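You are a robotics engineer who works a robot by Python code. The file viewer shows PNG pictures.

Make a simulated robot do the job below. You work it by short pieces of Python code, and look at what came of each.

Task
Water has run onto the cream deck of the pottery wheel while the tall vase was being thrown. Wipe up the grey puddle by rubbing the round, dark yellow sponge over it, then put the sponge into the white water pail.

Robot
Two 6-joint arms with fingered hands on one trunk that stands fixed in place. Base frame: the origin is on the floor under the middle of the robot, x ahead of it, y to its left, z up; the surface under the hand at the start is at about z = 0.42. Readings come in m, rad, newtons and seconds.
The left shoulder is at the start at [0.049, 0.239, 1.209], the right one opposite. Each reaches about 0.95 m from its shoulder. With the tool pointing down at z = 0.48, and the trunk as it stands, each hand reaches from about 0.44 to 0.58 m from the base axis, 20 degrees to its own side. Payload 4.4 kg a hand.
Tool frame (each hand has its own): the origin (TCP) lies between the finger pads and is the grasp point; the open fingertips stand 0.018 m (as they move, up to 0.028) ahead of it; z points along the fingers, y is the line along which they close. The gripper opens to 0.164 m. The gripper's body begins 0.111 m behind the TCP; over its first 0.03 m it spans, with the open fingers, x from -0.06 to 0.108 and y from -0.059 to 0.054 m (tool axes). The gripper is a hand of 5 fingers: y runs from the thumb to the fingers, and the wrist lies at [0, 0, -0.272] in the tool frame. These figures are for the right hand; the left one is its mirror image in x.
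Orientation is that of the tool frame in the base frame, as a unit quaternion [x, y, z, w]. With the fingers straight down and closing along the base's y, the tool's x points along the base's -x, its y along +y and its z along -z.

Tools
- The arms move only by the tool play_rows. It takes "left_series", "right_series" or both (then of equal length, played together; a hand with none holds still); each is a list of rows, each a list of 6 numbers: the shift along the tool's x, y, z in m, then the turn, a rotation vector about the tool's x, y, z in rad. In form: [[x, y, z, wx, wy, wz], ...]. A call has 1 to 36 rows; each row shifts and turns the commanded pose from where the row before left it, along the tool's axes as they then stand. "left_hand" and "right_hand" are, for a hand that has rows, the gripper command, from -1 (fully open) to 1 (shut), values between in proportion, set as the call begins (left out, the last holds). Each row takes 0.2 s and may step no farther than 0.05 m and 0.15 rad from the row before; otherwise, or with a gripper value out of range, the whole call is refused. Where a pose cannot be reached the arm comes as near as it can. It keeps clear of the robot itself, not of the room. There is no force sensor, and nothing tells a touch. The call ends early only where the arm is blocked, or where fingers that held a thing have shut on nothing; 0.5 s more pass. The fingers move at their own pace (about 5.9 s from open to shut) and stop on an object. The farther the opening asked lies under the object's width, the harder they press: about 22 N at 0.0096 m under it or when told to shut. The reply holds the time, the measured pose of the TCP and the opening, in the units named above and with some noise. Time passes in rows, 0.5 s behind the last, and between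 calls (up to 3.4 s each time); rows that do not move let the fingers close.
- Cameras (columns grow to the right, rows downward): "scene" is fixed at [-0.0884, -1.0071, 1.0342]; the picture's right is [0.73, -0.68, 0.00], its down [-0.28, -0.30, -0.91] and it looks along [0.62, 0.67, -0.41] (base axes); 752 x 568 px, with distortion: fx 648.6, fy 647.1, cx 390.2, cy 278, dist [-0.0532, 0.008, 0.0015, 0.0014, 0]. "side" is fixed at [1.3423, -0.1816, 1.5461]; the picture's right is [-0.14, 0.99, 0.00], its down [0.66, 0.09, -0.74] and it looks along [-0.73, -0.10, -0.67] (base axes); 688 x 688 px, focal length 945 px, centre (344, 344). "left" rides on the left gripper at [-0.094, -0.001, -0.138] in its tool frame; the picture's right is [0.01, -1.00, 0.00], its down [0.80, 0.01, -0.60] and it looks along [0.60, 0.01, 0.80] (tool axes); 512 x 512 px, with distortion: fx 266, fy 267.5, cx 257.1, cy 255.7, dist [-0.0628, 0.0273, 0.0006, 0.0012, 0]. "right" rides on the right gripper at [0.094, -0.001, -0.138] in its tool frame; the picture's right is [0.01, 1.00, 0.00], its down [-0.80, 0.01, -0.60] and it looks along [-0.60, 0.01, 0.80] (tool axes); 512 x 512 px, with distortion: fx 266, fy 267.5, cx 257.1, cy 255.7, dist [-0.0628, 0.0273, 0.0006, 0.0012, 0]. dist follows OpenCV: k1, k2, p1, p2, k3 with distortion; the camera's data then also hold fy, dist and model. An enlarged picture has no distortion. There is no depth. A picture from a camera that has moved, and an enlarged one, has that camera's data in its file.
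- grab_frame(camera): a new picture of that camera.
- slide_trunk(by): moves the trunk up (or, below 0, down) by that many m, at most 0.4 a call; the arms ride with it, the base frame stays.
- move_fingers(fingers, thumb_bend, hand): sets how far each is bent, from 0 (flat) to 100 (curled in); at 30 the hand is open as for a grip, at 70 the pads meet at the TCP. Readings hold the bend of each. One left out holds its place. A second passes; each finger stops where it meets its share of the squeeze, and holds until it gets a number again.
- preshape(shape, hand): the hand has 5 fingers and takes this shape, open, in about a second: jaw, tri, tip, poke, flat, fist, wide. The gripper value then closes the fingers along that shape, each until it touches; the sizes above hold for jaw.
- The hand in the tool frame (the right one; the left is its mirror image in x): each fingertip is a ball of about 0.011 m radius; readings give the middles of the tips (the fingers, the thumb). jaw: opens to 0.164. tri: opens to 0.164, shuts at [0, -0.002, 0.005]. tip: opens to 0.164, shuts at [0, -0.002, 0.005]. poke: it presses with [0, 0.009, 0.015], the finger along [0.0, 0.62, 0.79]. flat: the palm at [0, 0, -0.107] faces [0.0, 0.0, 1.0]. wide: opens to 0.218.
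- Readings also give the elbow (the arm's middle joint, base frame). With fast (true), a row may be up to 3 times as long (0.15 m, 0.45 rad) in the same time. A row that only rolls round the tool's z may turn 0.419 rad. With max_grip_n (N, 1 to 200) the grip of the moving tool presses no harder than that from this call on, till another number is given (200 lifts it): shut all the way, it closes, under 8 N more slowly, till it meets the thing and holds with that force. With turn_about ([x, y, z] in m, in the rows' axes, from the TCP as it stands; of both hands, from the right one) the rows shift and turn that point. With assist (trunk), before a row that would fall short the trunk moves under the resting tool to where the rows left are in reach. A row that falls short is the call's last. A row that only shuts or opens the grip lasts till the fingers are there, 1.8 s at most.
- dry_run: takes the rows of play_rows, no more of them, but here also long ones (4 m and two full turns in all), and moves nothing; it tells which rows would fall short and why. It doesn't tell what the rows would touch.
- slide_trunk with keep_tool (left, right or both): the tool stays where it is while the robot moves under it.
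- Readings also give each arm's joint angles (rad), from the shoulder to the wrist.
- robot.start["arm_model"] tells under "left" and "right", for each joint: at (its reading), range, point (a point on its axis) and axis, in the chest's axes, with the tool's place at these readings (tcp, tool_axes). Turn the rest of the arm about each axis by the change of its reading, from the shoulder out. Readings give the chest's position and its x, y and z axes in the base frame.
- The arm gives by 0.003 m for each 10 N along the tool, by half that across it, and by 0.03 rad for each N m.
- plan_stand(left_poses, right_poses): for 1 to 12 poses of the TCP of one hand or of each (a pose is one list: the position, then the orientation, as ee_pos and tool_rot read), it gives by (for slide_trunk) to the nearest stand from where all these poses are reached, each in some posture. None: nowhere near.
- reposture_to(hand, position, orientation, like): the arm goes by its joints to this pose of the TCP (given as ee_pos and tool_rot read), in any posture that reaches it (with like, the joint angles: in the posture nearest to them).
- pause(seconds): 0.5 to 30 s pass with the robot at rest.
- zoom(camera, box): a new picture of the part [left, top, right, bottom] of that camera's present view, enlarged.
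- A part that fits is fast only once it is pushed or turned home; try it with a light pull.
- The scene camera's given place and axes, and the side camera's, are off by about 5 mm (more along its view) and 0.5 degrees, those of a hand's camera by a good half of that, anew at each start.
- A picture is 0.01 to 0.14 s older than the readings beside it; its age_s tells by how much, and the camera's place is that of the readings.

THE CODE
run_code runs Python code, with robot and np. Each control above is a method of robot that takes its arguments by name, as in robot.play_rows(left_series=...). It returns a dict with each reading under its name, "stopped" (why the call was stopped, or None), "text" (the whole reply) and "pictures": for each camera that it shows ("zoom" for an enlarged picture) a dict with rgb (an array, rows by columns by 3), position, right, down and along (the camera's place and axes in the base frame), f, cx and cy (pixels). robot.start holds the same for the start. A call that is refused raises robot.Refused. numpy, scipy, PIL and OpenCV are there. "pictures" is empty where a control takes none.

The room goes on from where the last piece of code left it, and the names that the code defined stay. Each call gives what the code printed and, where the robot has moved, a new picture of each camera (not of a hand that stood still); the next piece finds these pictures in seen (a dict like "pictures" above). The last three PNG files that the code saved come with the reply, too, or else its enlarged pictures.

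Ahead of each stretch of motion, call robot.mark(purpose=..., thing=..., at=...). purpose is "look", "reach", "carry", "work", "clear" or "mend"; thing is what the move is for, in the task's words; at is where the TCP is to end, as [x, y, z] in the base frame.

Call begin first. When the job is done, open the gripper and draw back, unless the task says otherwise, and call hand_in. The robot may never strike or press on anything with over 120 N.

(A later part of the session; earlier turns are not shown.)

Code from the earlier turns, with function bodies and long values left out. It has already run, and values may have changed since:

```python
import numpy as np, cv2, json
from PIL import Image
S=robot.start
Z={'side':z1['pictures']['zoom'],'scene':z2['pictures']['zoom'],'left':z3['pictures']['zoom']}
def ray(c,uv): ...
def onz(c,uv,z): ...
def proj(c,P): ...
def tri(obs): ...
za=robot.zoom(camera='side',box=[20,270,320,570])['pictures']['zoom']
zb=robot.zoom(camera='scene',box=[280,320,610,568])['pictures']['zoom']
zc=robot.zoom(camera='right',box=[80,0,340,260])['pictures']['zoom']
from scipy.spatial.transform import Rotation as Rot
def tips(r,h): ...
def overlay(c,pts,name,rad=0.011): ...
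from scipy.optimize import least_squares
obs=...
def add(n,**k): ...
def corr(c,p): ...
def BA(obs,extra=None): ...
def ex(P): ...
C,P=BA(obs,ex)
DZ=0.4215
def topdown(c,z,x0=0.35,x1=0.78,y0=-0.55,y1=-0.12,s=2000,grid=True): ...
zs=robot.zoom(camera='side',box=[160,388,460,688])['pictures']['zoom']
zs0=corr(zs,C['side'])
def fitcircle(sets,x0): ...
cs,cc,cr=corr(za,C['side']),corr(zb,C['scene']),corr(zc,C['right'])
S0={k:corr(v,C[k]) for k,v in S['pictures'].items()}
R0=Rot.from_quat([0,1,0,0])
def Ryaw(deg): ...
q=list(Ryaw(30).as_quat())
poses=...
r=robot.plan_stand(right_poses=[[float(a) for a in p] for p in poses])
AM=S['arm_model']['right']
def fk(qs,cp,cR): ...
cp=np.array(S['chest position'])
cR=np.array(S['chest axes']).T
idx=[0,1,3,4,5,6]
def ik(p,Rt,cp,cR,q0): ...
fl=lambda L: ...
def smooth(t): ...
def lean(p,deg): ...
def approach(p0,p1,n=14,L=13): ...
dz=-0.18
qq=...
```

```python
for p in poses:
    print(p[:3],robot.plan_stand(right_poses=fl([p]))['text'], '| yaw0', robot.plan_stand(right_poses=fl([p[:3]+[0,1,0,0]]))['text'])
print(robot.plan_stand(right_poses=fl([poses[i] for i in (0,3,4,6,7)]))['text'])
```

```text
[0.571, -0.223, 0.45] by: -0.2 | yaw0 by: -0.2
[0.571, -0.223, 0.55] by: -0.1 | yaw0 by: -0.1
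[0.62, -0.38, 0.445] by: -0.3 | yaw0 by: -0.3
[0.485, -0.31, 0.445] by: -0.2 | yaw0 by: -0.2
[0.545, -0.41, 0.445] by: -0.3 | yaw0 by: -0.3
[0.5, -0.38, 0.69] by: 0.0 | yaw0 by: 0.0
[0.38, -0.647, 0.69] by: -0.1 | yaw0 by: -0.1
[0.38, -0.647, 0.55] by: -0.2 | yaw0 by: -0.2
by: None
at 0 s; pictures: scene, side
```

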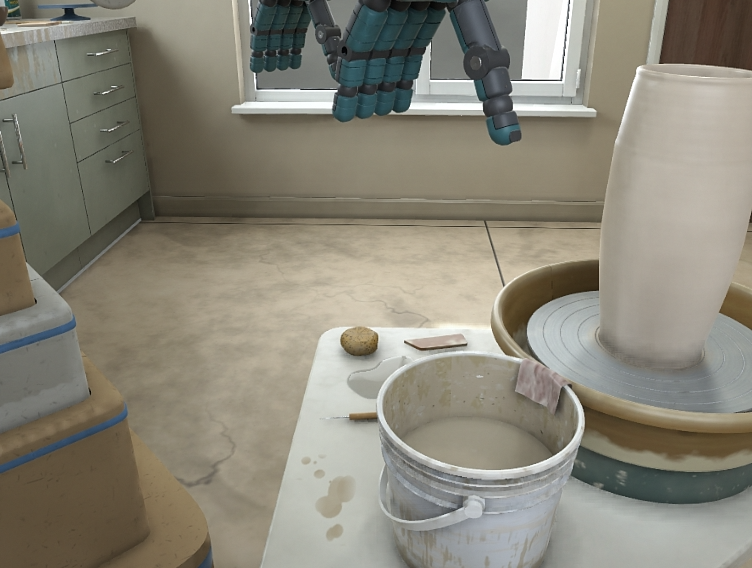

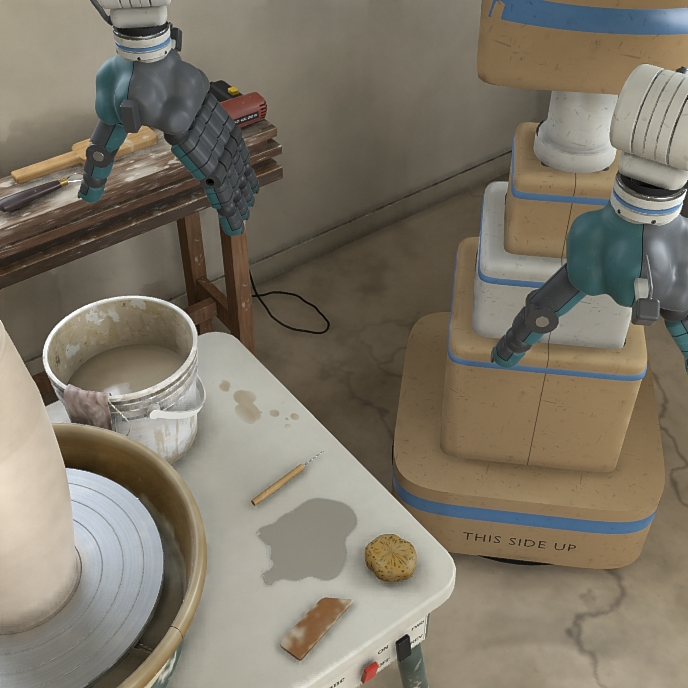

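```python
robot.mark(purpose='reach',thing='round, dark yellow sponge',at=[0.571,-0.223,0.452])
r=robot.slide_trunk(by=-0.2); print(r['text'])
def rows_from(p0,R0_,path):
    rows=[];p=np.array(p0);Rc=R0_
    for pn,Rn in path:
        rows.append(list(Rc.inv().apply(pn-p))+list((Rc.inv()*Rn).as_rotvec()));p=np.array(pn);Rc=Rn
    return fl(rows)
cmd=[np.array(r['right_ee_pos']),Rot.from_quat(r['right_tool_rot'])]
path=approach(cmd[0].copy(),np.array([0.571,-0.223,0.50]),L=14)
print(robot.dry_run(right_series=rows_from(*cmd,path+[(np.array(p[:3]),Ryaw(30)) for p in (poses[0],poses[2],poses[4],poses[3])]))['text'])
```

```text
t: 3.0
left_ee_pos: [0.6167, -0.0151, 0.6215]
left_tool_rot: [-0.002, 0.998, 0.002, -0.06]
left_opening: 0.1639
left_shape: jaw
left_bend: [30.0, 30.0]
left_fingertips: [[-0.0424, 0.0924, 0.0061], [-0.0134, 0.0933, 0.0063], [0.0147, 0.0928, 0.0064], [0.0421, 0.0934, 0.0062], [-0.0002, -0.097, 0.003]]
left_joint angles: [1.136, -0.162, 0.0, 1.021, 0.077, -2.032, 2.028]
left_elbow: [0.3556, 0.1216, 0.8122]
right_ee_pos: [0.4153, -0.5274, 0.7036]
right_tool_rot: [0.0, 1.0, 0.001, -0.005]
right_opening: 0.1637
right_shape: jaw
right_bend: [30.0, 30.0]
right_fingertips: [[0.043, 0.093, 0.0071], [0.0139, 0.0923, 0.0071], [-0.014, 0.0927, 0.006], [-0.043, 0.0929, 0.0074], [-0.0002, -0.0966, 0.0036]]
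right_joint angles: [-0.054, 1.784, 0.0, 1.885, 1.71, -1.304, -1.269]
right_elbow: [0.1014, -0.5916, 1.0642]
trunk travel left (down, up): [-0.25, 0.492]
chest position: [0.0483, -0.0033, 0.9976]
chest axes: [[0.9859, 0.0007, -0.1672], [0.0, 1.0, 0.0041], [0.1672, -0.0041, 0.9859]]
the left hand was carried 0.01 m aside
every row is in reach
right fingertips at the last pose, as now bent (base frame): [[0.4, -0.251, 0.439], [0.425, -0.236, 0.439], [0.449, -0.222, 0.439], [0.474, -0.208, 0.44], [0.532, -0.393, 0.443]]
at 3 s; pictures: scene, right, left, side
```

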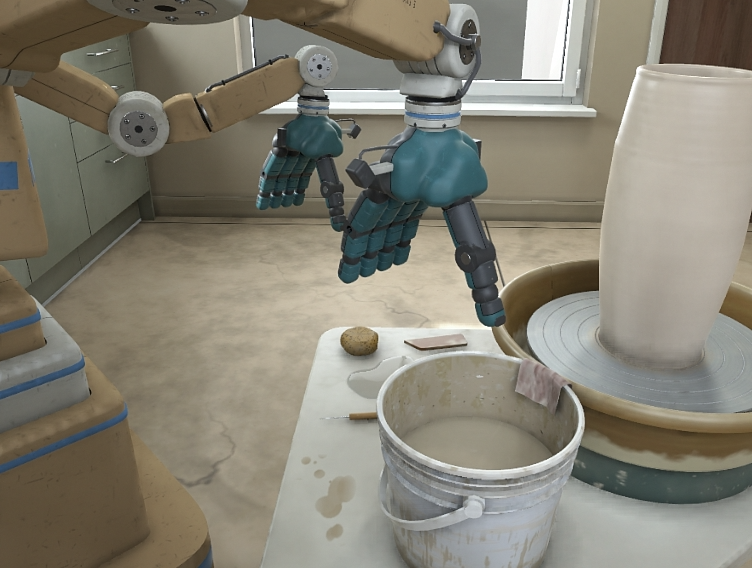

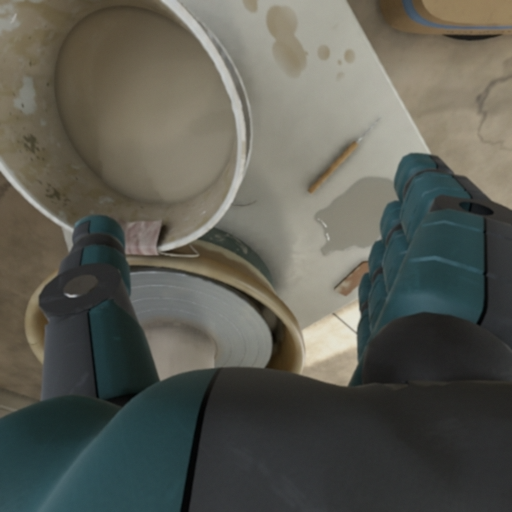

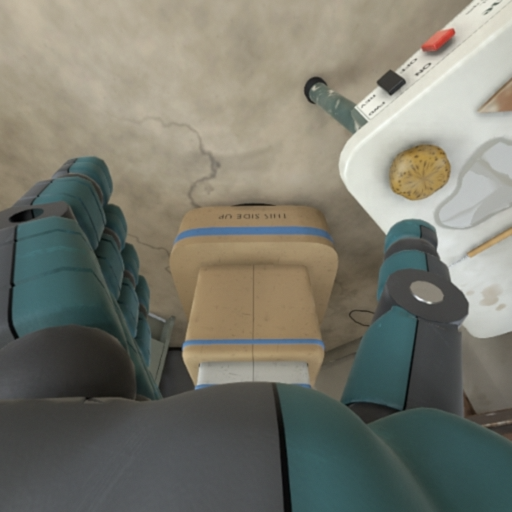

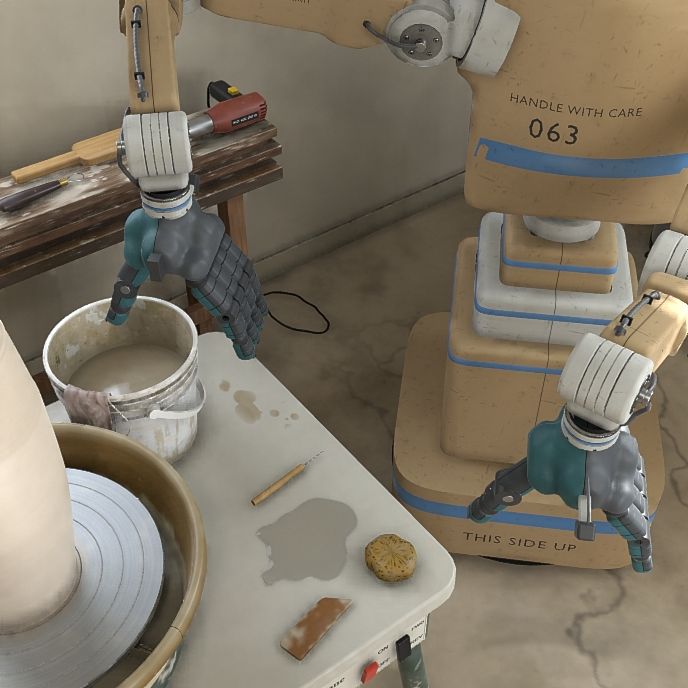

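```python
zl2=robot.zoom(camera='left',box=[362,70,512,270])['pictures']['zoom']
zr2=robot.zoom(camera='right',box=[230,0,440,210])['pictures']['zoom']
for nm,c,k in (('l',zl2,'left'),('r',zr2,'right')):
    cc=corr(c,C[k]); print(c['rgb'].shape,{n:proj(cc,P[n])[0].round(1).tolist() for n in P})
```

```text
(512, 512, 3) {'stA': [340.2, 566.1], 'stB': [381.7, 568.2], 'stC': [360.0, 560.4], 'stD': [461.9, 604.8], 'ribtip': [406.4, 107.3], 'nbase': [375.4, 473.0], 'ntip': [310.8, 508.0], 'sponge': [260.2, 279.2], 'nend': [553.8, 373.2], 'rib1': [500.5, 101.8], 'rib2': [737.9, -206.8], 'rib3': [773.6, -137.3]}
(512, 512, 3) {'stA': [289.5, 141.7], 'stB': [227.0, 132.9], 'stC': [265.0, 157.0], 'stD': [49.3, -3.3], 'ribtip': [365.7, 631.6], 'nbase': [303.9, 351.8], 'ntip': [361.2, 291.7], 'sponge': [464.5, 577.7], 'nend': [190.5, 469.6], 'rib1': [318.4, 632.9], 'rib2': [274.9, 711.9], 'rib3': [247.5, 697.7]}
at 3 s; pictures: 040_zoom.png, 041_zoom.png
```

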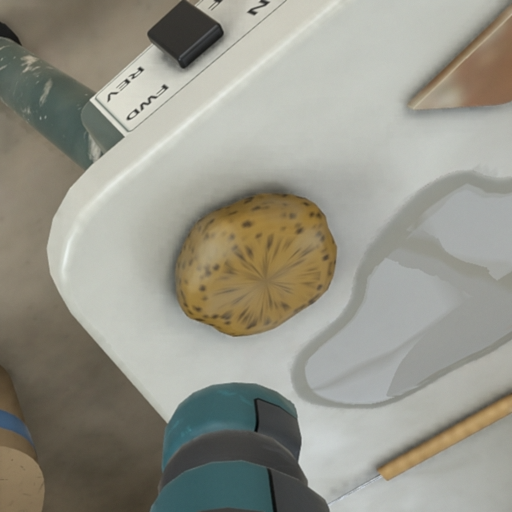

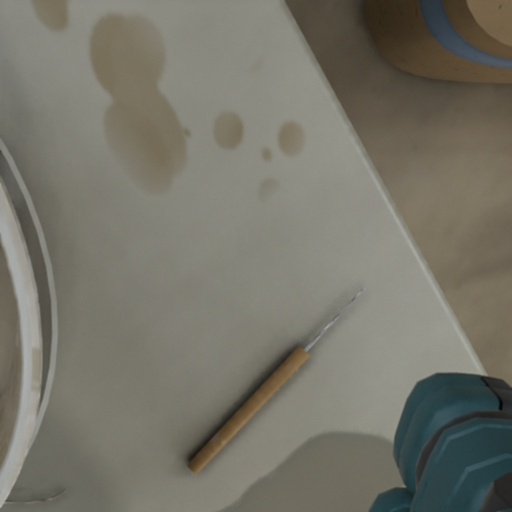

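```python
for n,uv in dict(ribtip=(410,106),nbase=(380,473),sponge=(264,281)).items(): obs[n].append(('left',zl2,uv))
for n,uv in dict(stA=(291,138),stB=(228,130),stC=(266,154),nbase=(305,350),ntip=(362,290),nend=(193,468)).items(): obs[n].append(('right',zr2,uv))
C,P=BA(obs,ex)
def g(op): return float(1-2*op/0.164)
def play(path,**k):
    global r
    r=robot.play_rows(right_series=rows_from(*cmd,path),**k)
    cmd[0]=np.array(path[-1][0]);cmd[1]=path[-1][1]
    print(r['text']);print('stopped',r['stopped'],'err',np.array(r['right_ee_pos'])-cmd[0],(Rot.from_quat(r['right_tool_rot'])*cmd[1].inv()).as_rotvec())
    print(tips(r,'right'))
    return r
path=approach(cmd[0].copy(),np.array([0.571,-0.224,0.495]),L=14)
robot.mark(purpose='reach',thing='round, dark yellow sponge',at=[0.571,-0.224,0.452])
play(path,right_hand=g(0.10));
```

```text
cost 20.643141298626933 134
side [-0.0006  0.0012 -0.003  -0.0053  0.0014  0.001 ]
scene [-0.0013  0.0027  0.0028 -0.0067  0.004   0.003 ]
left [0.0015 0.0002 0.0031 0.0005 0.0029 0.0043]
right [ 0.0013  0.0016 -0.0011  0.0026  0.0071 -0.0017]
stA [ 0.3114 -0.4075  0.4232] [0.002  0.0019 0.0024]
stB [ 0.3085 -0.4416  0.4232] [0.002  0.0019 0.0024]
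stC [ 0.3183 -0.4193  0.4232] [0.002  0.0019 0.0024]
stD [ 0.2586 -0.5362  0.4233] [0.0022 0.002  0.0024]
ribtip [ 0.6387 -0.2681  0.426 ] [0.002  0.0019 0.0023]
nbase [ 0.4166 -0.3755  0.4273] [0.002  0.0019 0.0022]
ntip [ 0.3822 -0.3489  0.4265] [0.002  0.0019 0.0023]
sponge [ 0.5691 -0.2234  0.4491] [0.002  0.0018 0.0022]
nend [ 0.4961 -0.436   0.4267] [0.002  0.0019 0.0024]
rib1 [ 0.6404 -0.308   0.4261] [0.002  0.0019 0.0023]
rib2 [ 0.7341 -0.3247  0.426 ] [0.0021 0.0019 0.0023]
rib3 [ 0.7166 -0.3538  0.4258] [0.0021 0.0019 0.0023]
t: 7.0
left_ee_pos: [0.6159, -0.0158, 0.6188]
left_tool_rot: [-0.002, 0.998, 0.001, -0.061]
left_opening: 0.1639
left_shape: jaw
left_bend: [30.0, 30.0]
left_fingertips: [[-0.0424, 0.0924, 0.0061], [-0.0134, 0.0933, 0.0063], [0.0147, 0.0928, 0.0064], [0.0421, 0.0934, 0.0062], [-0.0002, -0.097, 0.003]]
left_joint angles: [1.136, -0.166, 0.0, 1.023, 0.072, -2.032, 2.03]
left_elbow: [0.3552, 0.1195, 0.8095]
right_ee_pos: [0.5677, -0.2229, 0.4989]
right_tool_rot: [-0.26, 0.965, -0.001, 0.004]
right_opening: 0.0996
right_shape: jaw
right_bend: [46.0, 46.0]
right_fingertips: [[0.0428, 0.0612, 0.0061], [0.0144, 0.0612, 0.0053], [-0.0144, 0.0608, 0.0057], [-0.0431, 0.0608, 0.0061], [-0.0002, -0.0656, 0.0031]]
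right_joint angles: [0.593, 0.148, 0.0, 1.531, 0.164, -1.922, -1.925]
right_elbow: [0.2474, -0.2724, 0.6857]
right joints allow a turn about the tool's z of: [4.887, -1.047]
trunk travel left (down, up): [-0.25, 0.492]
chest position: [0.0499, -0.001, 0.9963]
chest axes: [[0.9856, 0.0003, -0.1688], [0.0, 1.0, 0.0016], [0.1688, -0.0015, 0.9856]]
stopped None err [-0.0033  0.0011  0.0039] [ 0.0001 -0.0082  0.0028]
[[ 0.5    -0.1915  0.4922]
 [ 0.5245 -0.1772  0.4933]
 [ 0.5497 -0.1631  0.4931]
 [ 0.5745 -0.1487  0.4929]
 [ 0.6009 -0.2795  0.4961]]
at 7 s; pictures: scene, right, side
```

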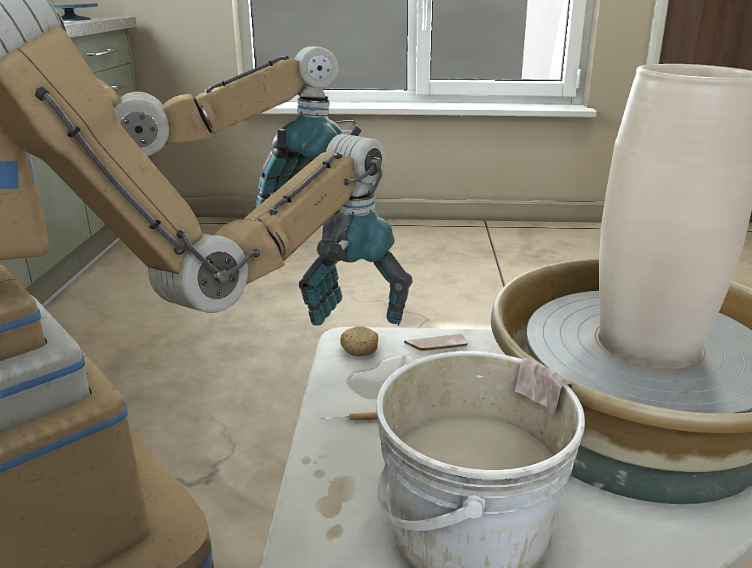

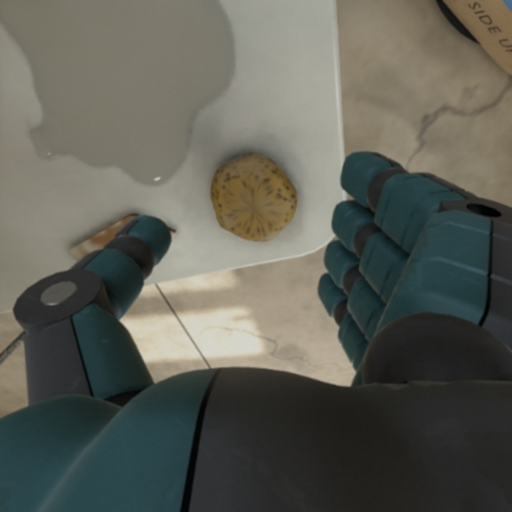

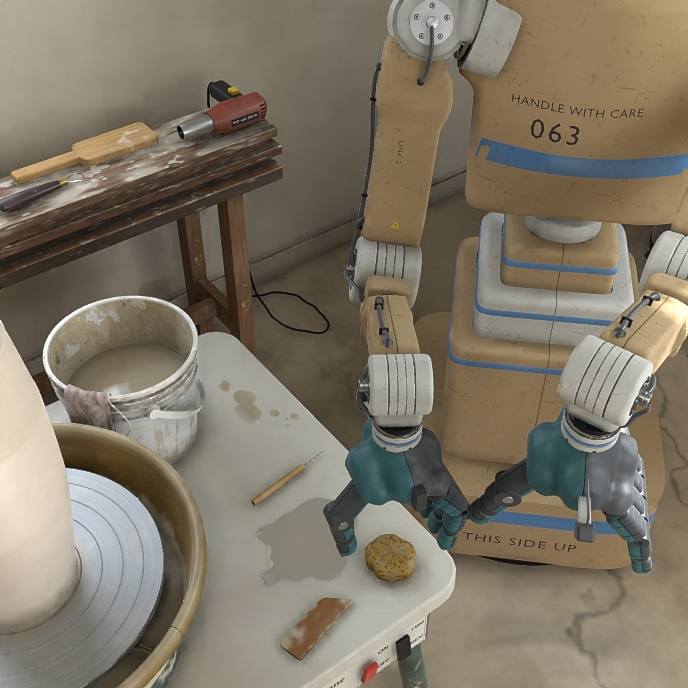

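```python
r_pre=r
zr3=robot.zoom(camera='right',box=[110,90,400,320])['pictures']['zoom']
zl3=robot.zoom(camera='left',box=[322,70,512,270])['pictures']['zoom']
zs3=robot.zoom(camera='scene',box=[290,270,420,368])['pictures']['zoom']
T=tips(r,'right')
for nm,c,k in (('a',zr3,'right'),('b',zl3,'left'),('c',zs3,'scene')):
    cc=corr(c,C[k]); print({n:proj(cc,P[n])[0].round(1).tolist() for n in ('sponge','ribtip')}); overlay(cc,T,nm+'.png')
print(robot.dry_run(right_series=[[0,0,0,0,0,0]])['text'])
```

```text
{'sponge': [252.8, 263.5], 'ribtip': [117.9, 304.7]}
{'sponge': [269.0, 281.6], 'ribtip': [416.2, 107.0]}
{'sponge': [401.7, 367.4], 'ribtip': [660.0, 407.0]}
every row is in reach
right fingertips at the last pose, as now bent (base frame): [[0.501, -0.193, 0.491], [0.527, -0.178, 0.491], [0.551, -0.164, 0.491], [0.576, -0.15, 0.491], [0.602, -0.28, 0.495]]
at 7 s; pictures: scene, side, a.png, b.png, c.png
```

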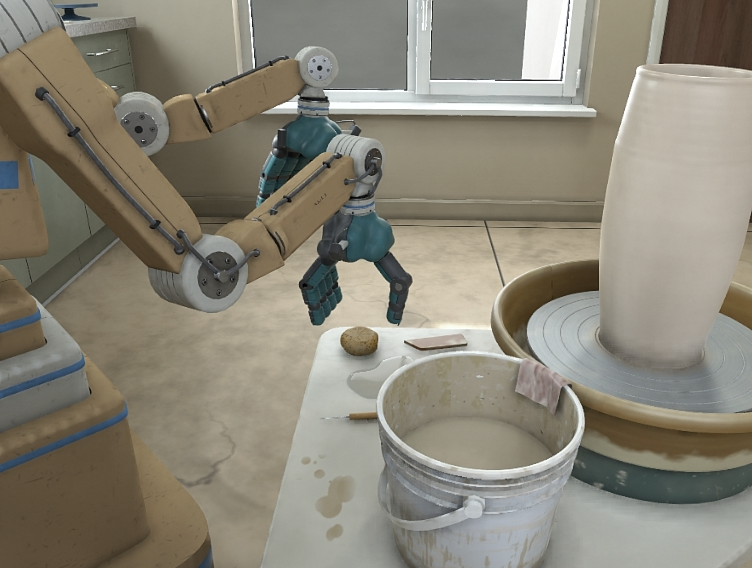

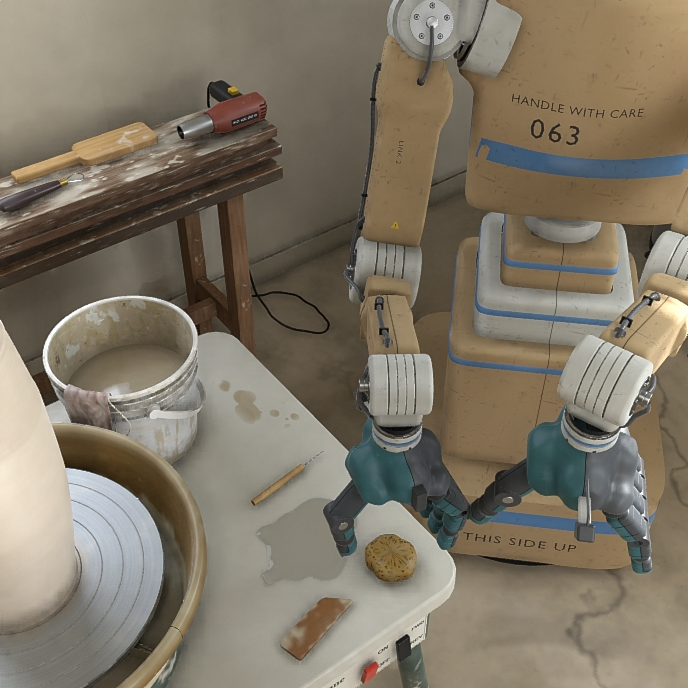

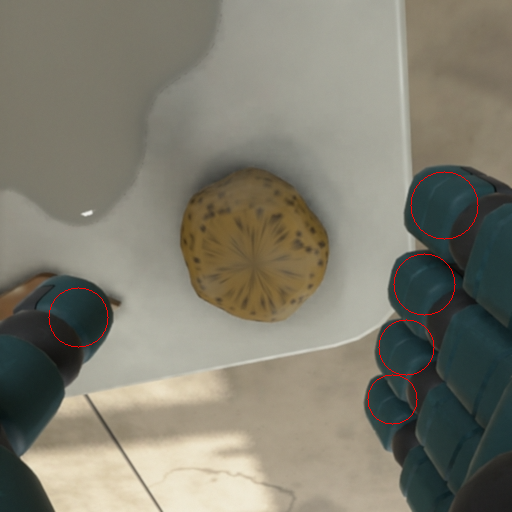

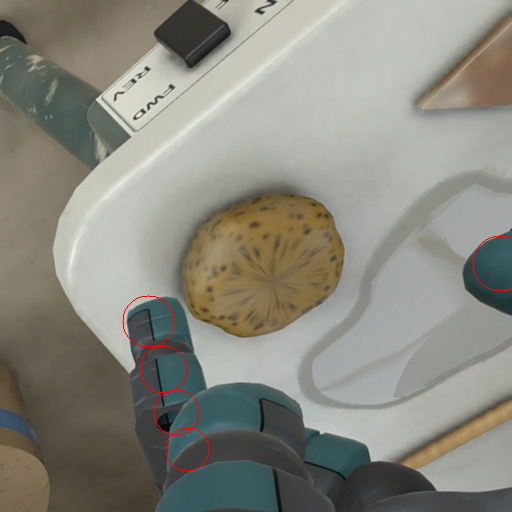

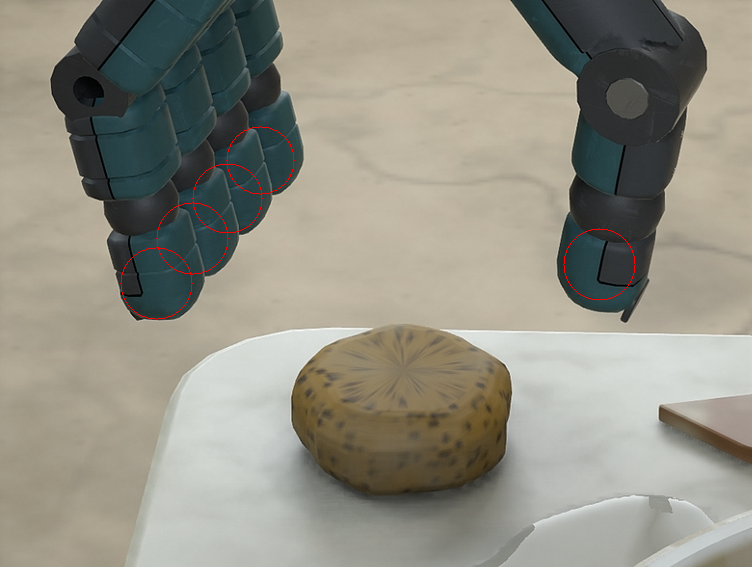

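```python
from scipy.spatial.transform import Slerp
def line(p0,Ra,p1,Rb,n):
    sl=Slerp([0,1],Rot.concatenate([Ra,Rb]))
    return [(np.array(p0)+(np.array(p1)-p0)*smooth(k/n),sl(smooth(k/n))) for k in range(1,n+1)]
cmd=[np.array([0.569,-0.224,0.4972]),Rot.from_rotvec([0,-0.008,0])*Ryaw(30)]
robot.mark(purpose='reach',thing='round, dark yellow sponge',at=[0.569,-0.222,0.443])
play(line(*cmd,[0.5695,-0.2225,0.443],Ryaw(30),6),right_hand=g(0.088))
if r['stopped'] is None and abs(r['right_ee_pos'][2]-0.4435)<0.0025:
    play([tuple(cmd)]*2,right_hand=1.0)
zr4=robot.zoom(camera='right',box=[130,110,390,370])['pictures']['zoom']
zl4=robot.zoom(camera='left',box=[342,90,512,260])['pictures']['zoom']
zs4=robot.zoom(camera='scene',box=[295,285,425,383])['pictures']['zoom']
```

```text
t: 8.7
left_ee_pos: [0.6158, -0.0159, 0.6188]
left_tool_rot: [-0.002, 0.998, 0.001, -0.061]
left_opening: 0.1639
left_shape: jaw
left_bend: [30.0, 30.0]
left_fingertips: [[-0.0424, 0.0924, 0.0061], [-0.0134, 0.0933, 0.0063], [0.0147, 0.0928, 0.0064], [0.0421, 0.0934, 0.0062], [-0.0002, -0.097, 0.003]]
left_joint angles: [1.136, -0.166, 0.0, 1.023, 0.072, -2.032, 2.03]
left_elbow: [0.3552, 0.1195, 0.8095]
right_ee_pos: [0.57, -0.2212, 0.442]
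right_tool_rot: [-0.26, 0.966, 0.001, 0.001]
right_opening: 0.0884
right_shape: jaw
right_bend: [49.0, 48.0]
right_fingertips: [[0.0431, 0.055, 0.0056], [0.0142, 0.0554, 0.0061], [-0.0144, 0.0548, 0.0055], [-0.043, 0.0549, 0.0061], [0.0, -0.0578, 0.0044]]
right_joint angles: [0.576, 0.129, 0.0, 1.384, 0.14, -1.766, -1.95]
right_elbow: [0.241, -0.2647, 0.6868]
right joints allow a turn about the tool's z of: [4.887, -1.047]
trunk travel left (down, up): [-0.25, 0.492]
chest position: [0.0499, -0.001, 0.9963]
chest axes: [[0.9856, 0.0003, -0.1688], [0.0, 1.0, 0.0016], [0.1688, -0.0015, 0.9856]]
stopped None err [ 0.0005  0.0013 -0.001 ] [ 0.0024 -0.0014  0.0022]
[[ 0.5051 -0.1953  0.4364]
 [ 0.5299 -0.1804  0.4359]
 [ 0.555  -0.1666  0.4366]
 [ 0.5796 -0.1521  0.4361]
 [ 0.599  -0.2712  0.4375]]
t: 13.8
left_ee_pos: [0.6158, -0.0158, 0.6188]
left_tool_rot: [-0.002, 0.998, 0.001, -0.061]
left_opening: 0.1639
left_shape: jaw
left_bend: [30.0, 30.0]
left_fingertips: [[-0.0424, 0.0924, 0.0061], [-0.0134, 0.0933, 0.0063], [0.0147, 0.0928, 0.0064], [0.0421, 0.0934, 0.0062], [-0.0002, -0.097, 0.003]]
left_joint angles: [1.136, -0.166, 0.0, 1.021, 0.072, -2.032, 2.03]
left_elbow: [0.3552, 0.1195, 0.8095]
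right_ee_pos: [0.569, -0.221, 0.444]
right_tool_rot: [-0.26, 0.966, 0.001, 0.002]
right_opening: 0.022
right_shape: jaw
right_bend: [73.0, 55.0]
right_fingertips: [[0.0438, 0.0002, 0.0053], [0.0139, 0.0013, 0.0055], [-0.0138, 0.001, 0.0043], [-0.0434, 0.0009, 0.0054], [0.0007, -0.0422, 0.0021]]
right_joint angles: [0.576, 0.127, 0.0, 1.388, 0.138, -1.768, -1.95]
right_elbow: [0.241, -0.2647, 0.6868]
right joints allow a turn about the tool's z of: [4.887, -1.047]
trunk travel left (down, up): [-0.25, 0.492]
chest position: [0.0497, -0.0009, 0.9964]
chest axes: [[0.9857, 0.0002, -0.1686], [0.0, 1.0, 0.0015], [0.1686, -0.0015, 0.9857]]
stopped None err [-0.0005  0.0015  0.001 ] [ 0.003  -0.0033  0.0022]
[[ 0.531  -0.2428  0.4385]
 [ 0.5563 -0.2268  0.4384]
 [ 0.5804 -0.2132  0.4398]
 [ 0.6061 -0.1984  0.4388]
 [ 0.5896 -0.2578  0.4419]]
at 14 s; pictures: scene, right, side, 051_zoom.png, 052_zoom.png, 053_zoom.png
```

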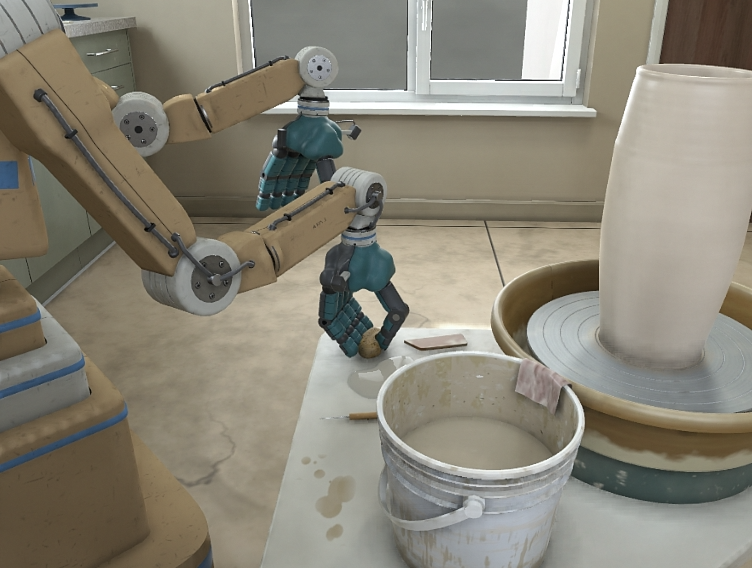

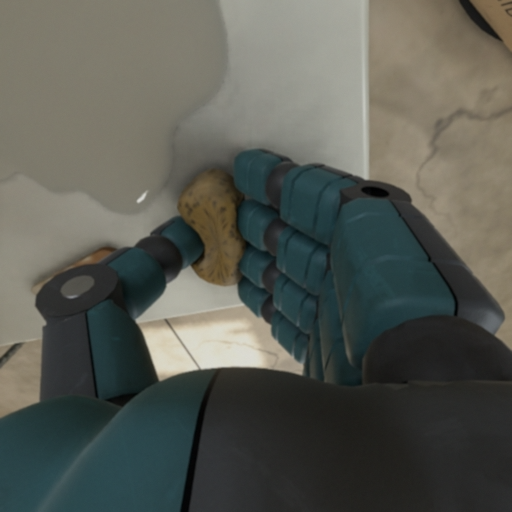

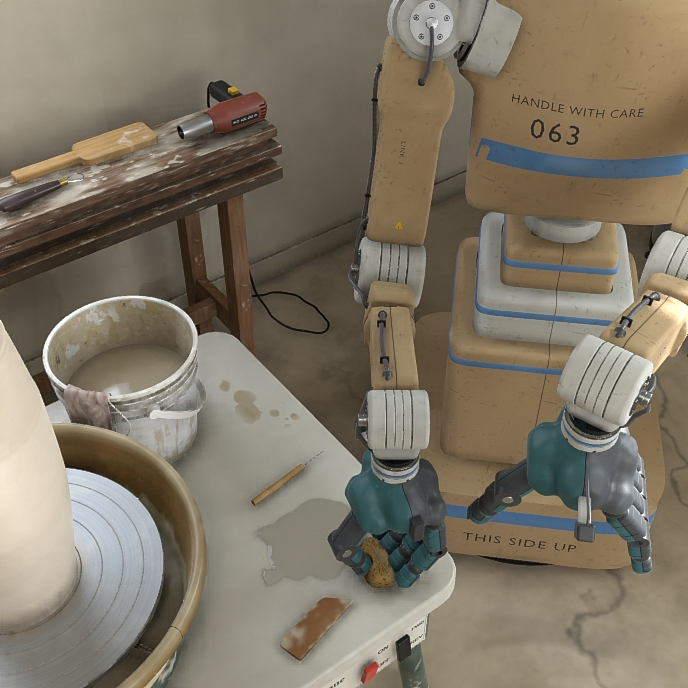

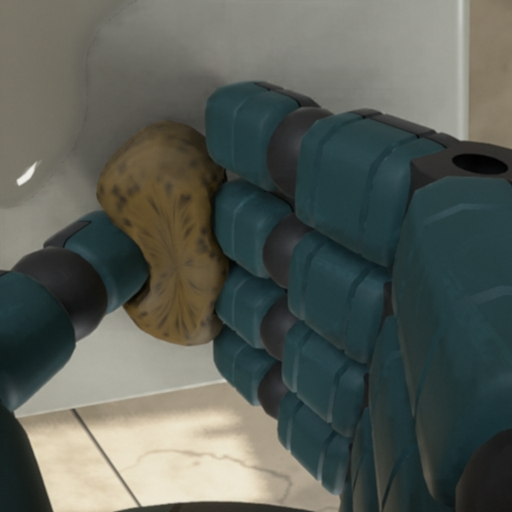

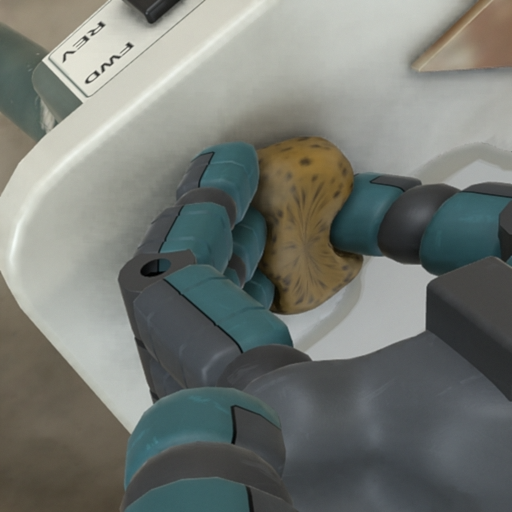

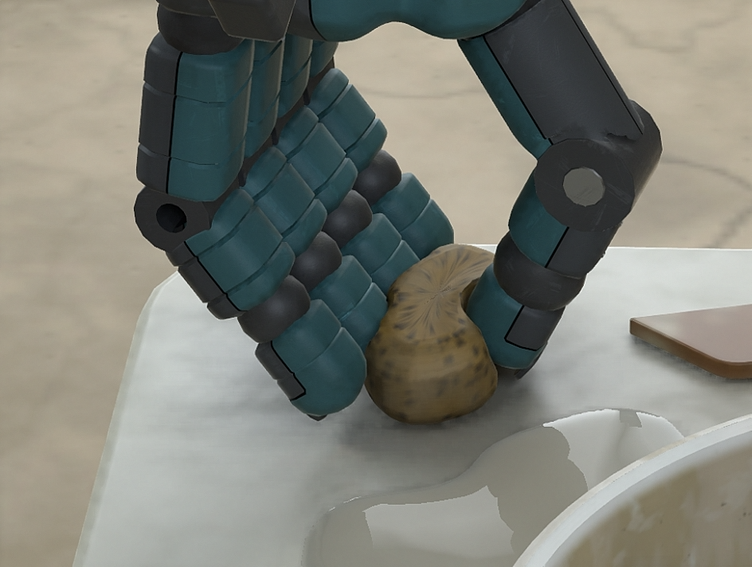

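```python
robot.mark(purpose='mend',thing='round, dark yellow sponge',at=[0.569,-0.222,0.443])
play([tuple(cmd)]*1,right_hand=g(0.048))
zr4=robot.zoom(camera='right',box=[130,110,390,370])['pictures']['zoom']
zl4=robot.zoom(camera='left',box=[342,90,512,260])['pictures']['zoom']
zs4=robot.zoom(camera='scene',box=[295,285,425,383])['pictures']['zoom']
```

```text
t: 15.1
left_ee_pos: [0.6159, -0.0158, 0.6188]
left_tool_rot: [-0.002, 0.998, 0.001, -0.061]
left_opening: 0.1639
left_shape: jaw
left_bend: [30.0, 30.0]
left_fingertips: [[-0.0424, 0.0924, 0.0061], [-0.0134, 0.0933, 0.0063], [0.0147, 0.0928, 0.0064], [0.0421, 0.0934, 0.0062], [-0.0002, -0.097, 0.003]]
left_joint angles: [1.136, -0.166, 0.0, 1.023, 0.072, -2.032, 2.03]
left_elbow: [0.3552, 0.1195, 0.8095]
right_ee_pos: [0.5706, -0.2226, 0.4432]
right_tool_rot: [-0.26, 0.966, 0.001, 0.001]
right_opening: 0.0517
right_shape: jaw
right_bend: [57.0, 59.0]
right_fingertips: [[0.0427, 0.0386, 0.0054], [0.0139, 0.039, 0.0057], [-0.014, 0.039, 0.0053], [-0.043, 0.0382, 0.0058], [0.0, -0.0386, 0.0038]]
right_joint angles: [0.576, 0.129, 0.0, 1.386, 0.14, -1.766, -1.95]
right_elbow: [0.241, -0.2647, 0.6868]
right joints allow a turn about the tool's z of: [4.887, -1.047]
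trunk travel left (down, up): [-0.25, 0.492]
chest position: [0.0498, -0.001, 0.9963]
chest axes: [[0.9856, 0.0003, -0.1688], [0.0, 1.0, 0.0016], [0.1688, -0.0015, 0.9856]]
stopped None err [ 0.0011 -0.0001  0.0002] [ 0.0024 -0.0014  0.0022]
[[ 0.5143 -0.2106  0.4377]
 [ 0.539  -0.1958  0.4375]
 [ 0.5631 -0.1818  0.438 ]
 [ 0.5886 -0.168   0.4376]
 [ 0.59   -0.256   0.4393]]
at 15 s; pictures: scene, right, side, 056_zoom.png, 057_zoom.png, 058_zoom.png
```

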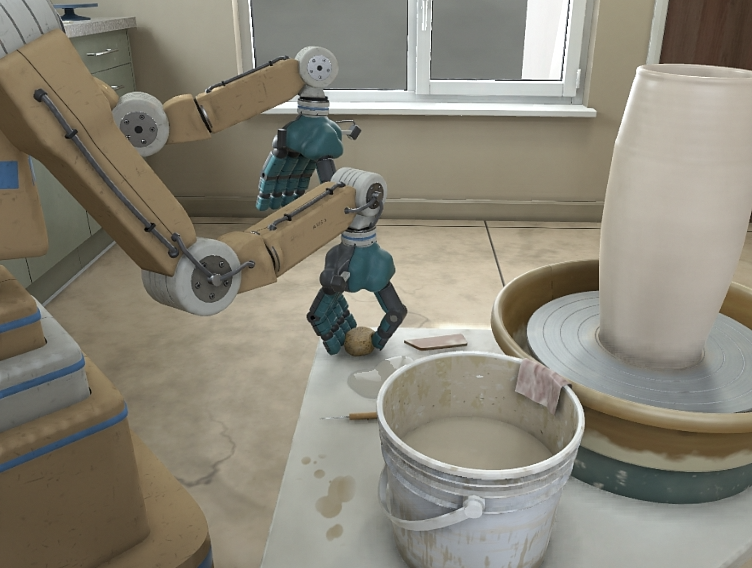

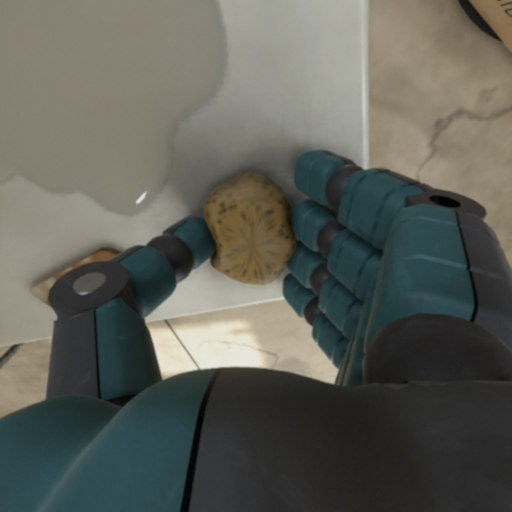

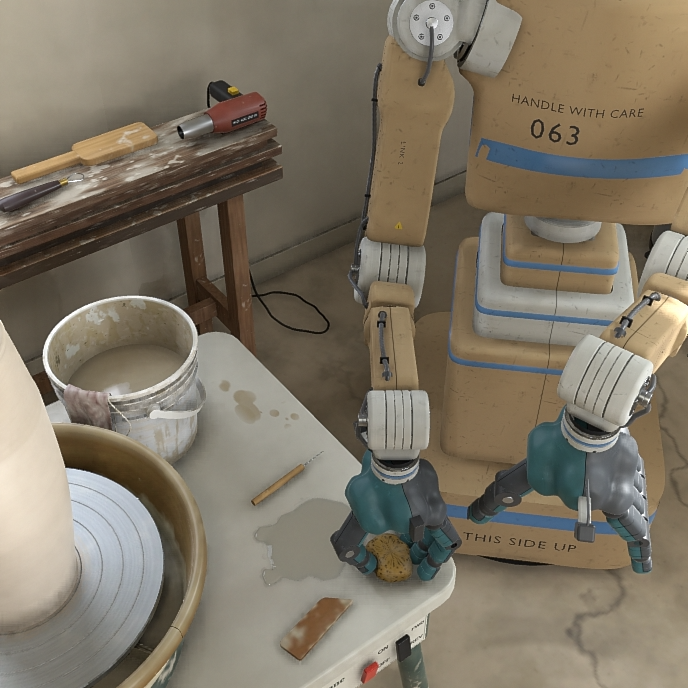

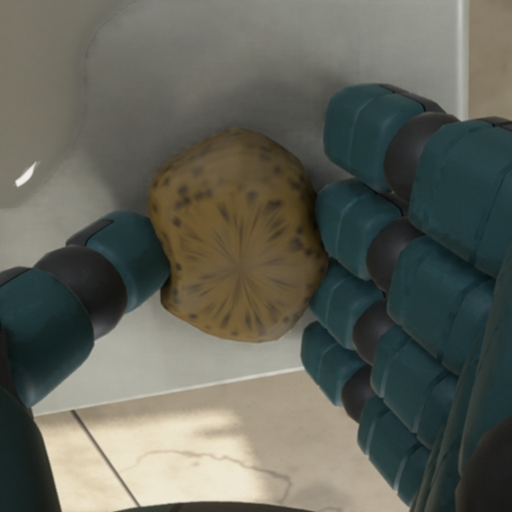

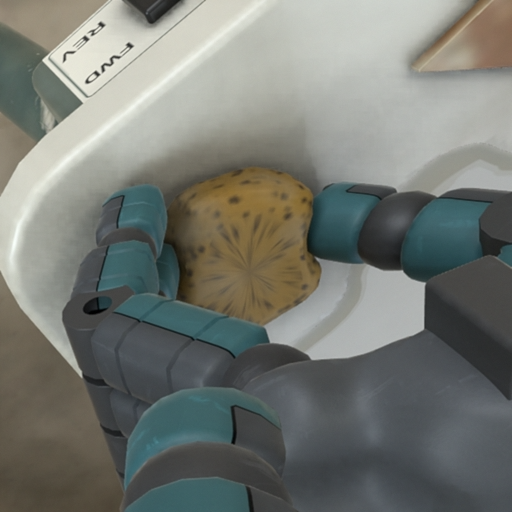

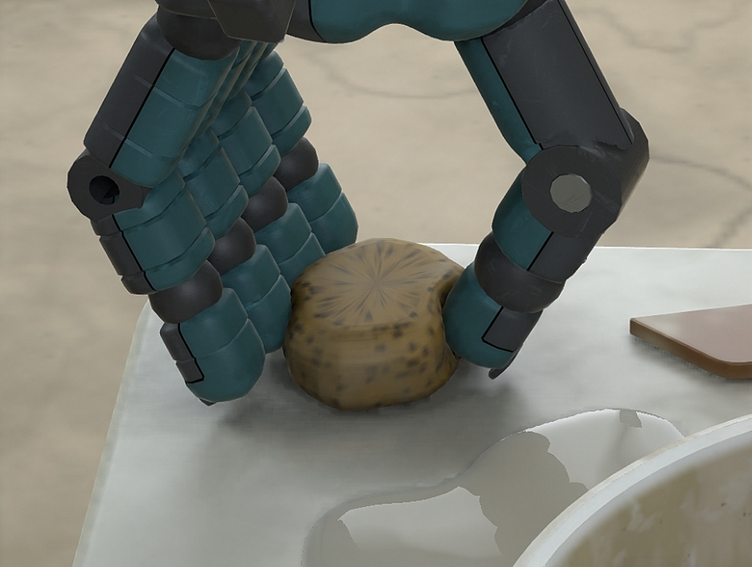

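```python
zp=robot.zoom(camera='scene',box=[470,240,752,520])['pictures']['zoom']
zq=robot.zoom(camera='side',box=[0,400,288,688])['pictures']['zoom']
def circ(cx,cy,z,rr,n=90):
    a=np.linspace(0,2*np.pi,n);return np.stack([cx+rr*np.cos(a),cy+rr*np.sin(a),np.full(n,z)],1)
overlay(corr(zp,C['scene']),circ(0.75,-0.669,0.58,0.2346),'a.png',0.001)
overlay(corr(zq,C['side']),circ(0.75,-0.669,0.58,0.2346),'b.png',0.001)
c0=corr(S['pictures']['right'],C['right']); c0=dict(c0); c0['rgb']=cv2.resize(np.ascontiguousarray(c0['rgb'][160:360,100:320]),None,fx=4,fy=4,interpolation=cv2.INTER_CUBIC)
c0['f']*=4;c0['fy']*=4;c0['cx']=(c0['cx']-100)*4;c0['cy']=(c0['cy']-160)*4
overlay(c0,circ(0.75,-0.669,0.58,0.2346),'c.png',0.001)
```

```text
at 15 s; pictures: a.png, b.png, c.png
```

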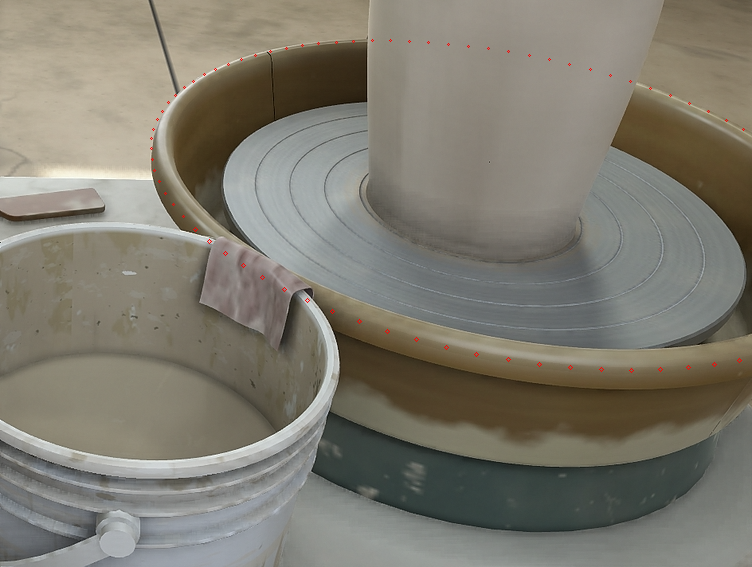

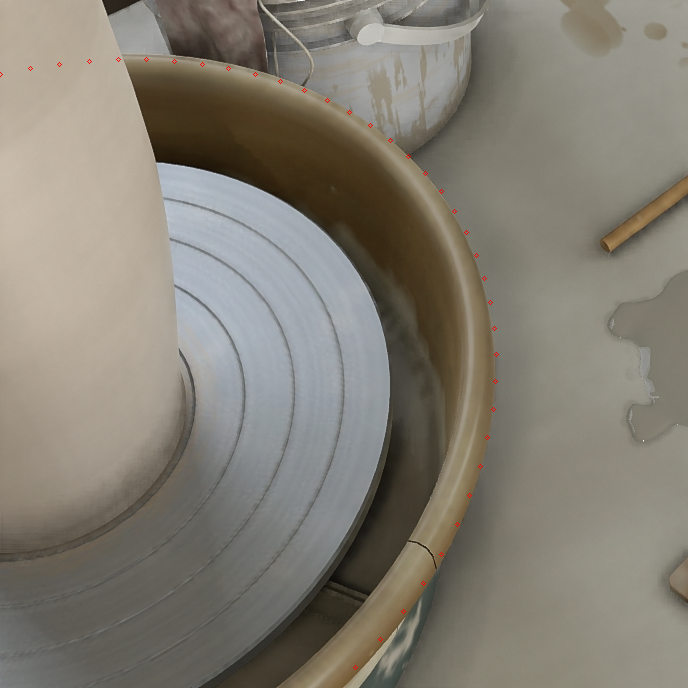

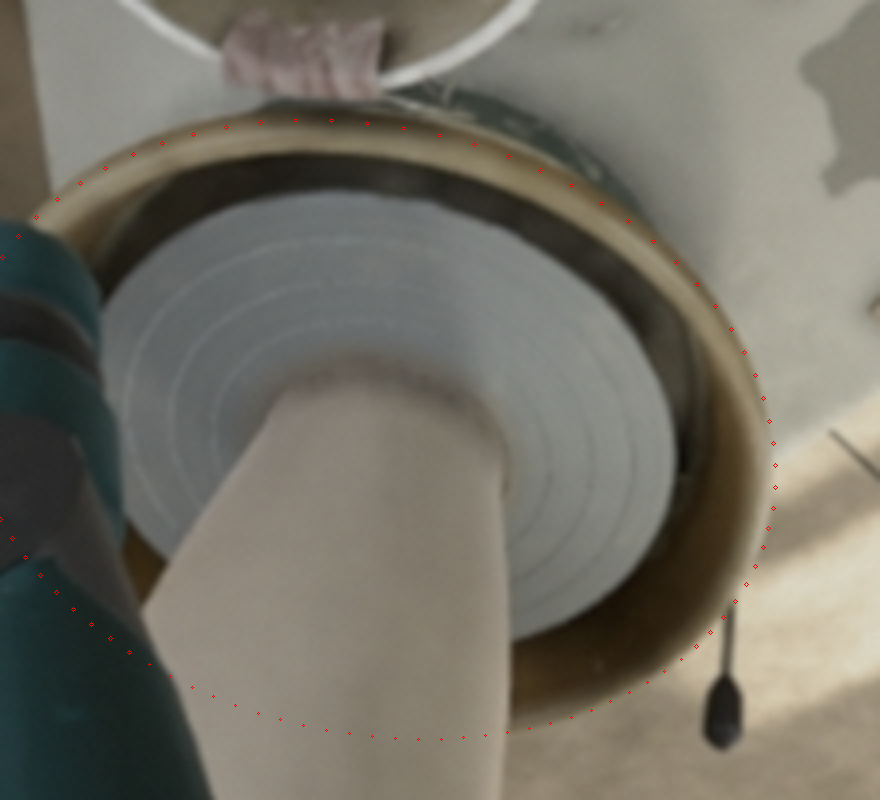

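```python
DZ=0.4225
U=np.array([np.cos(np.pi/6),np.sin(np.pi/6),0]);V=np.array([np.sin(np.pi/6),-np.cos(np.pi/6),0])
def uvp(u,v,z): return U*u+V*v+[0,0,z]
def uvmap(c,z=DZ,u0=0.14,u1=0.48,v0=0.42,v1=0.76,s=2400,pts=None):
    us=u1-np.arange(int((u1-u0)*s))/s; vs=v0+np.arange(int((v1-v0)*s))/s
    A,B=np.meshgrid(us,vs,indexing='ij')
    W=A.reshape(-1,1)*U+B.reshape(-1,1)*V+[0,0,z]
    uv=proj(c,W).reshape(A.shape+(2,)).astype(np.float32)
    im=cv2.remap(np.ascontiguousarray(c['rgb']),uv[...,0],uv[...,1],cv2.INTER_LINEAR)
    for x in np.arange(np.ceil(u0/0.05)*0.05,u1,0.05):
        k=int((u1-x)*s); cv2.line(im,(0,k),(im.shape[1],k),(90,90,255),1); cv2.putText(im,'u%.2f'%x,(2,k-3),0,0.45,(255,0,0),1)
    for y in np.arange(np.ceil(v0/0.05)*0.05,v1,0.05):
        k=int((y-v0)*s); cv2.line(im,(k,0),(k,im.shape[0]),(90,90,255),1); cv2.putText(im,'v%.2f'%y,(k+2,14),0,0.45,(255,0,0),1)
    for pp,col in (pts or []):
        for p in pp: cv2.circle(im,(int((p@V-v0)*s),int((u1-p@U)*s)),3,col,-1)
    return im
def sideview():
    return corr(robot.zoom(camera='side',box=[190,420,450,680])['pictures']['zoom'],C['side'])
from scipy.interpolate import PchipInterpolator
def curve(W,step,Rt=None):
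    W=np.array(W);d=np.r_[0,np.cumsum(np.linalg.norm(np.diff(W,axis=0),axis=1))]
    f=PchipInterpolator(d,W);n=int(np.ceil(d[-1]/step))
    return [(f(x),Rt if Rt is not None else Ryaw(30)) for x in np.linspace(0,d[-1],n+1)[1:]]
WZ=0.441
W=[cmd[0]]+[uvp(u,v,WZ) for u,v in [(0.365,0.505),(0.356,0.54),(0.355,0.585),(0.345,0.62),(0.335,0.64),(0.317,0.632),(0.315,0.60),(0.315,0.50)]]
path=curve(W,0.0105);print(len(path))
pp=[p for p,_ in path]
Image.fromarray(uvmap(sideview(),pts=[(pp,(0,160,0)),([p+0.043*U-0.035*V for p in pp],(255,0,0))])).save('a.png')
print(robot.dry_run(right_series=rows_from(*cmd,path))['text'])
```

```text
31
every row is in reach
right fingertips at the last pose, as now bent (base frame): [[0.468, -0.266, 0.436], [0.493, -0.252, 0.436], [0.517, -0.238, 0.436], [0.542, -0.223, 0.436], [0.54, -0.306, 0.44]]
at 15 s; pictures: scene, side, a.png
```

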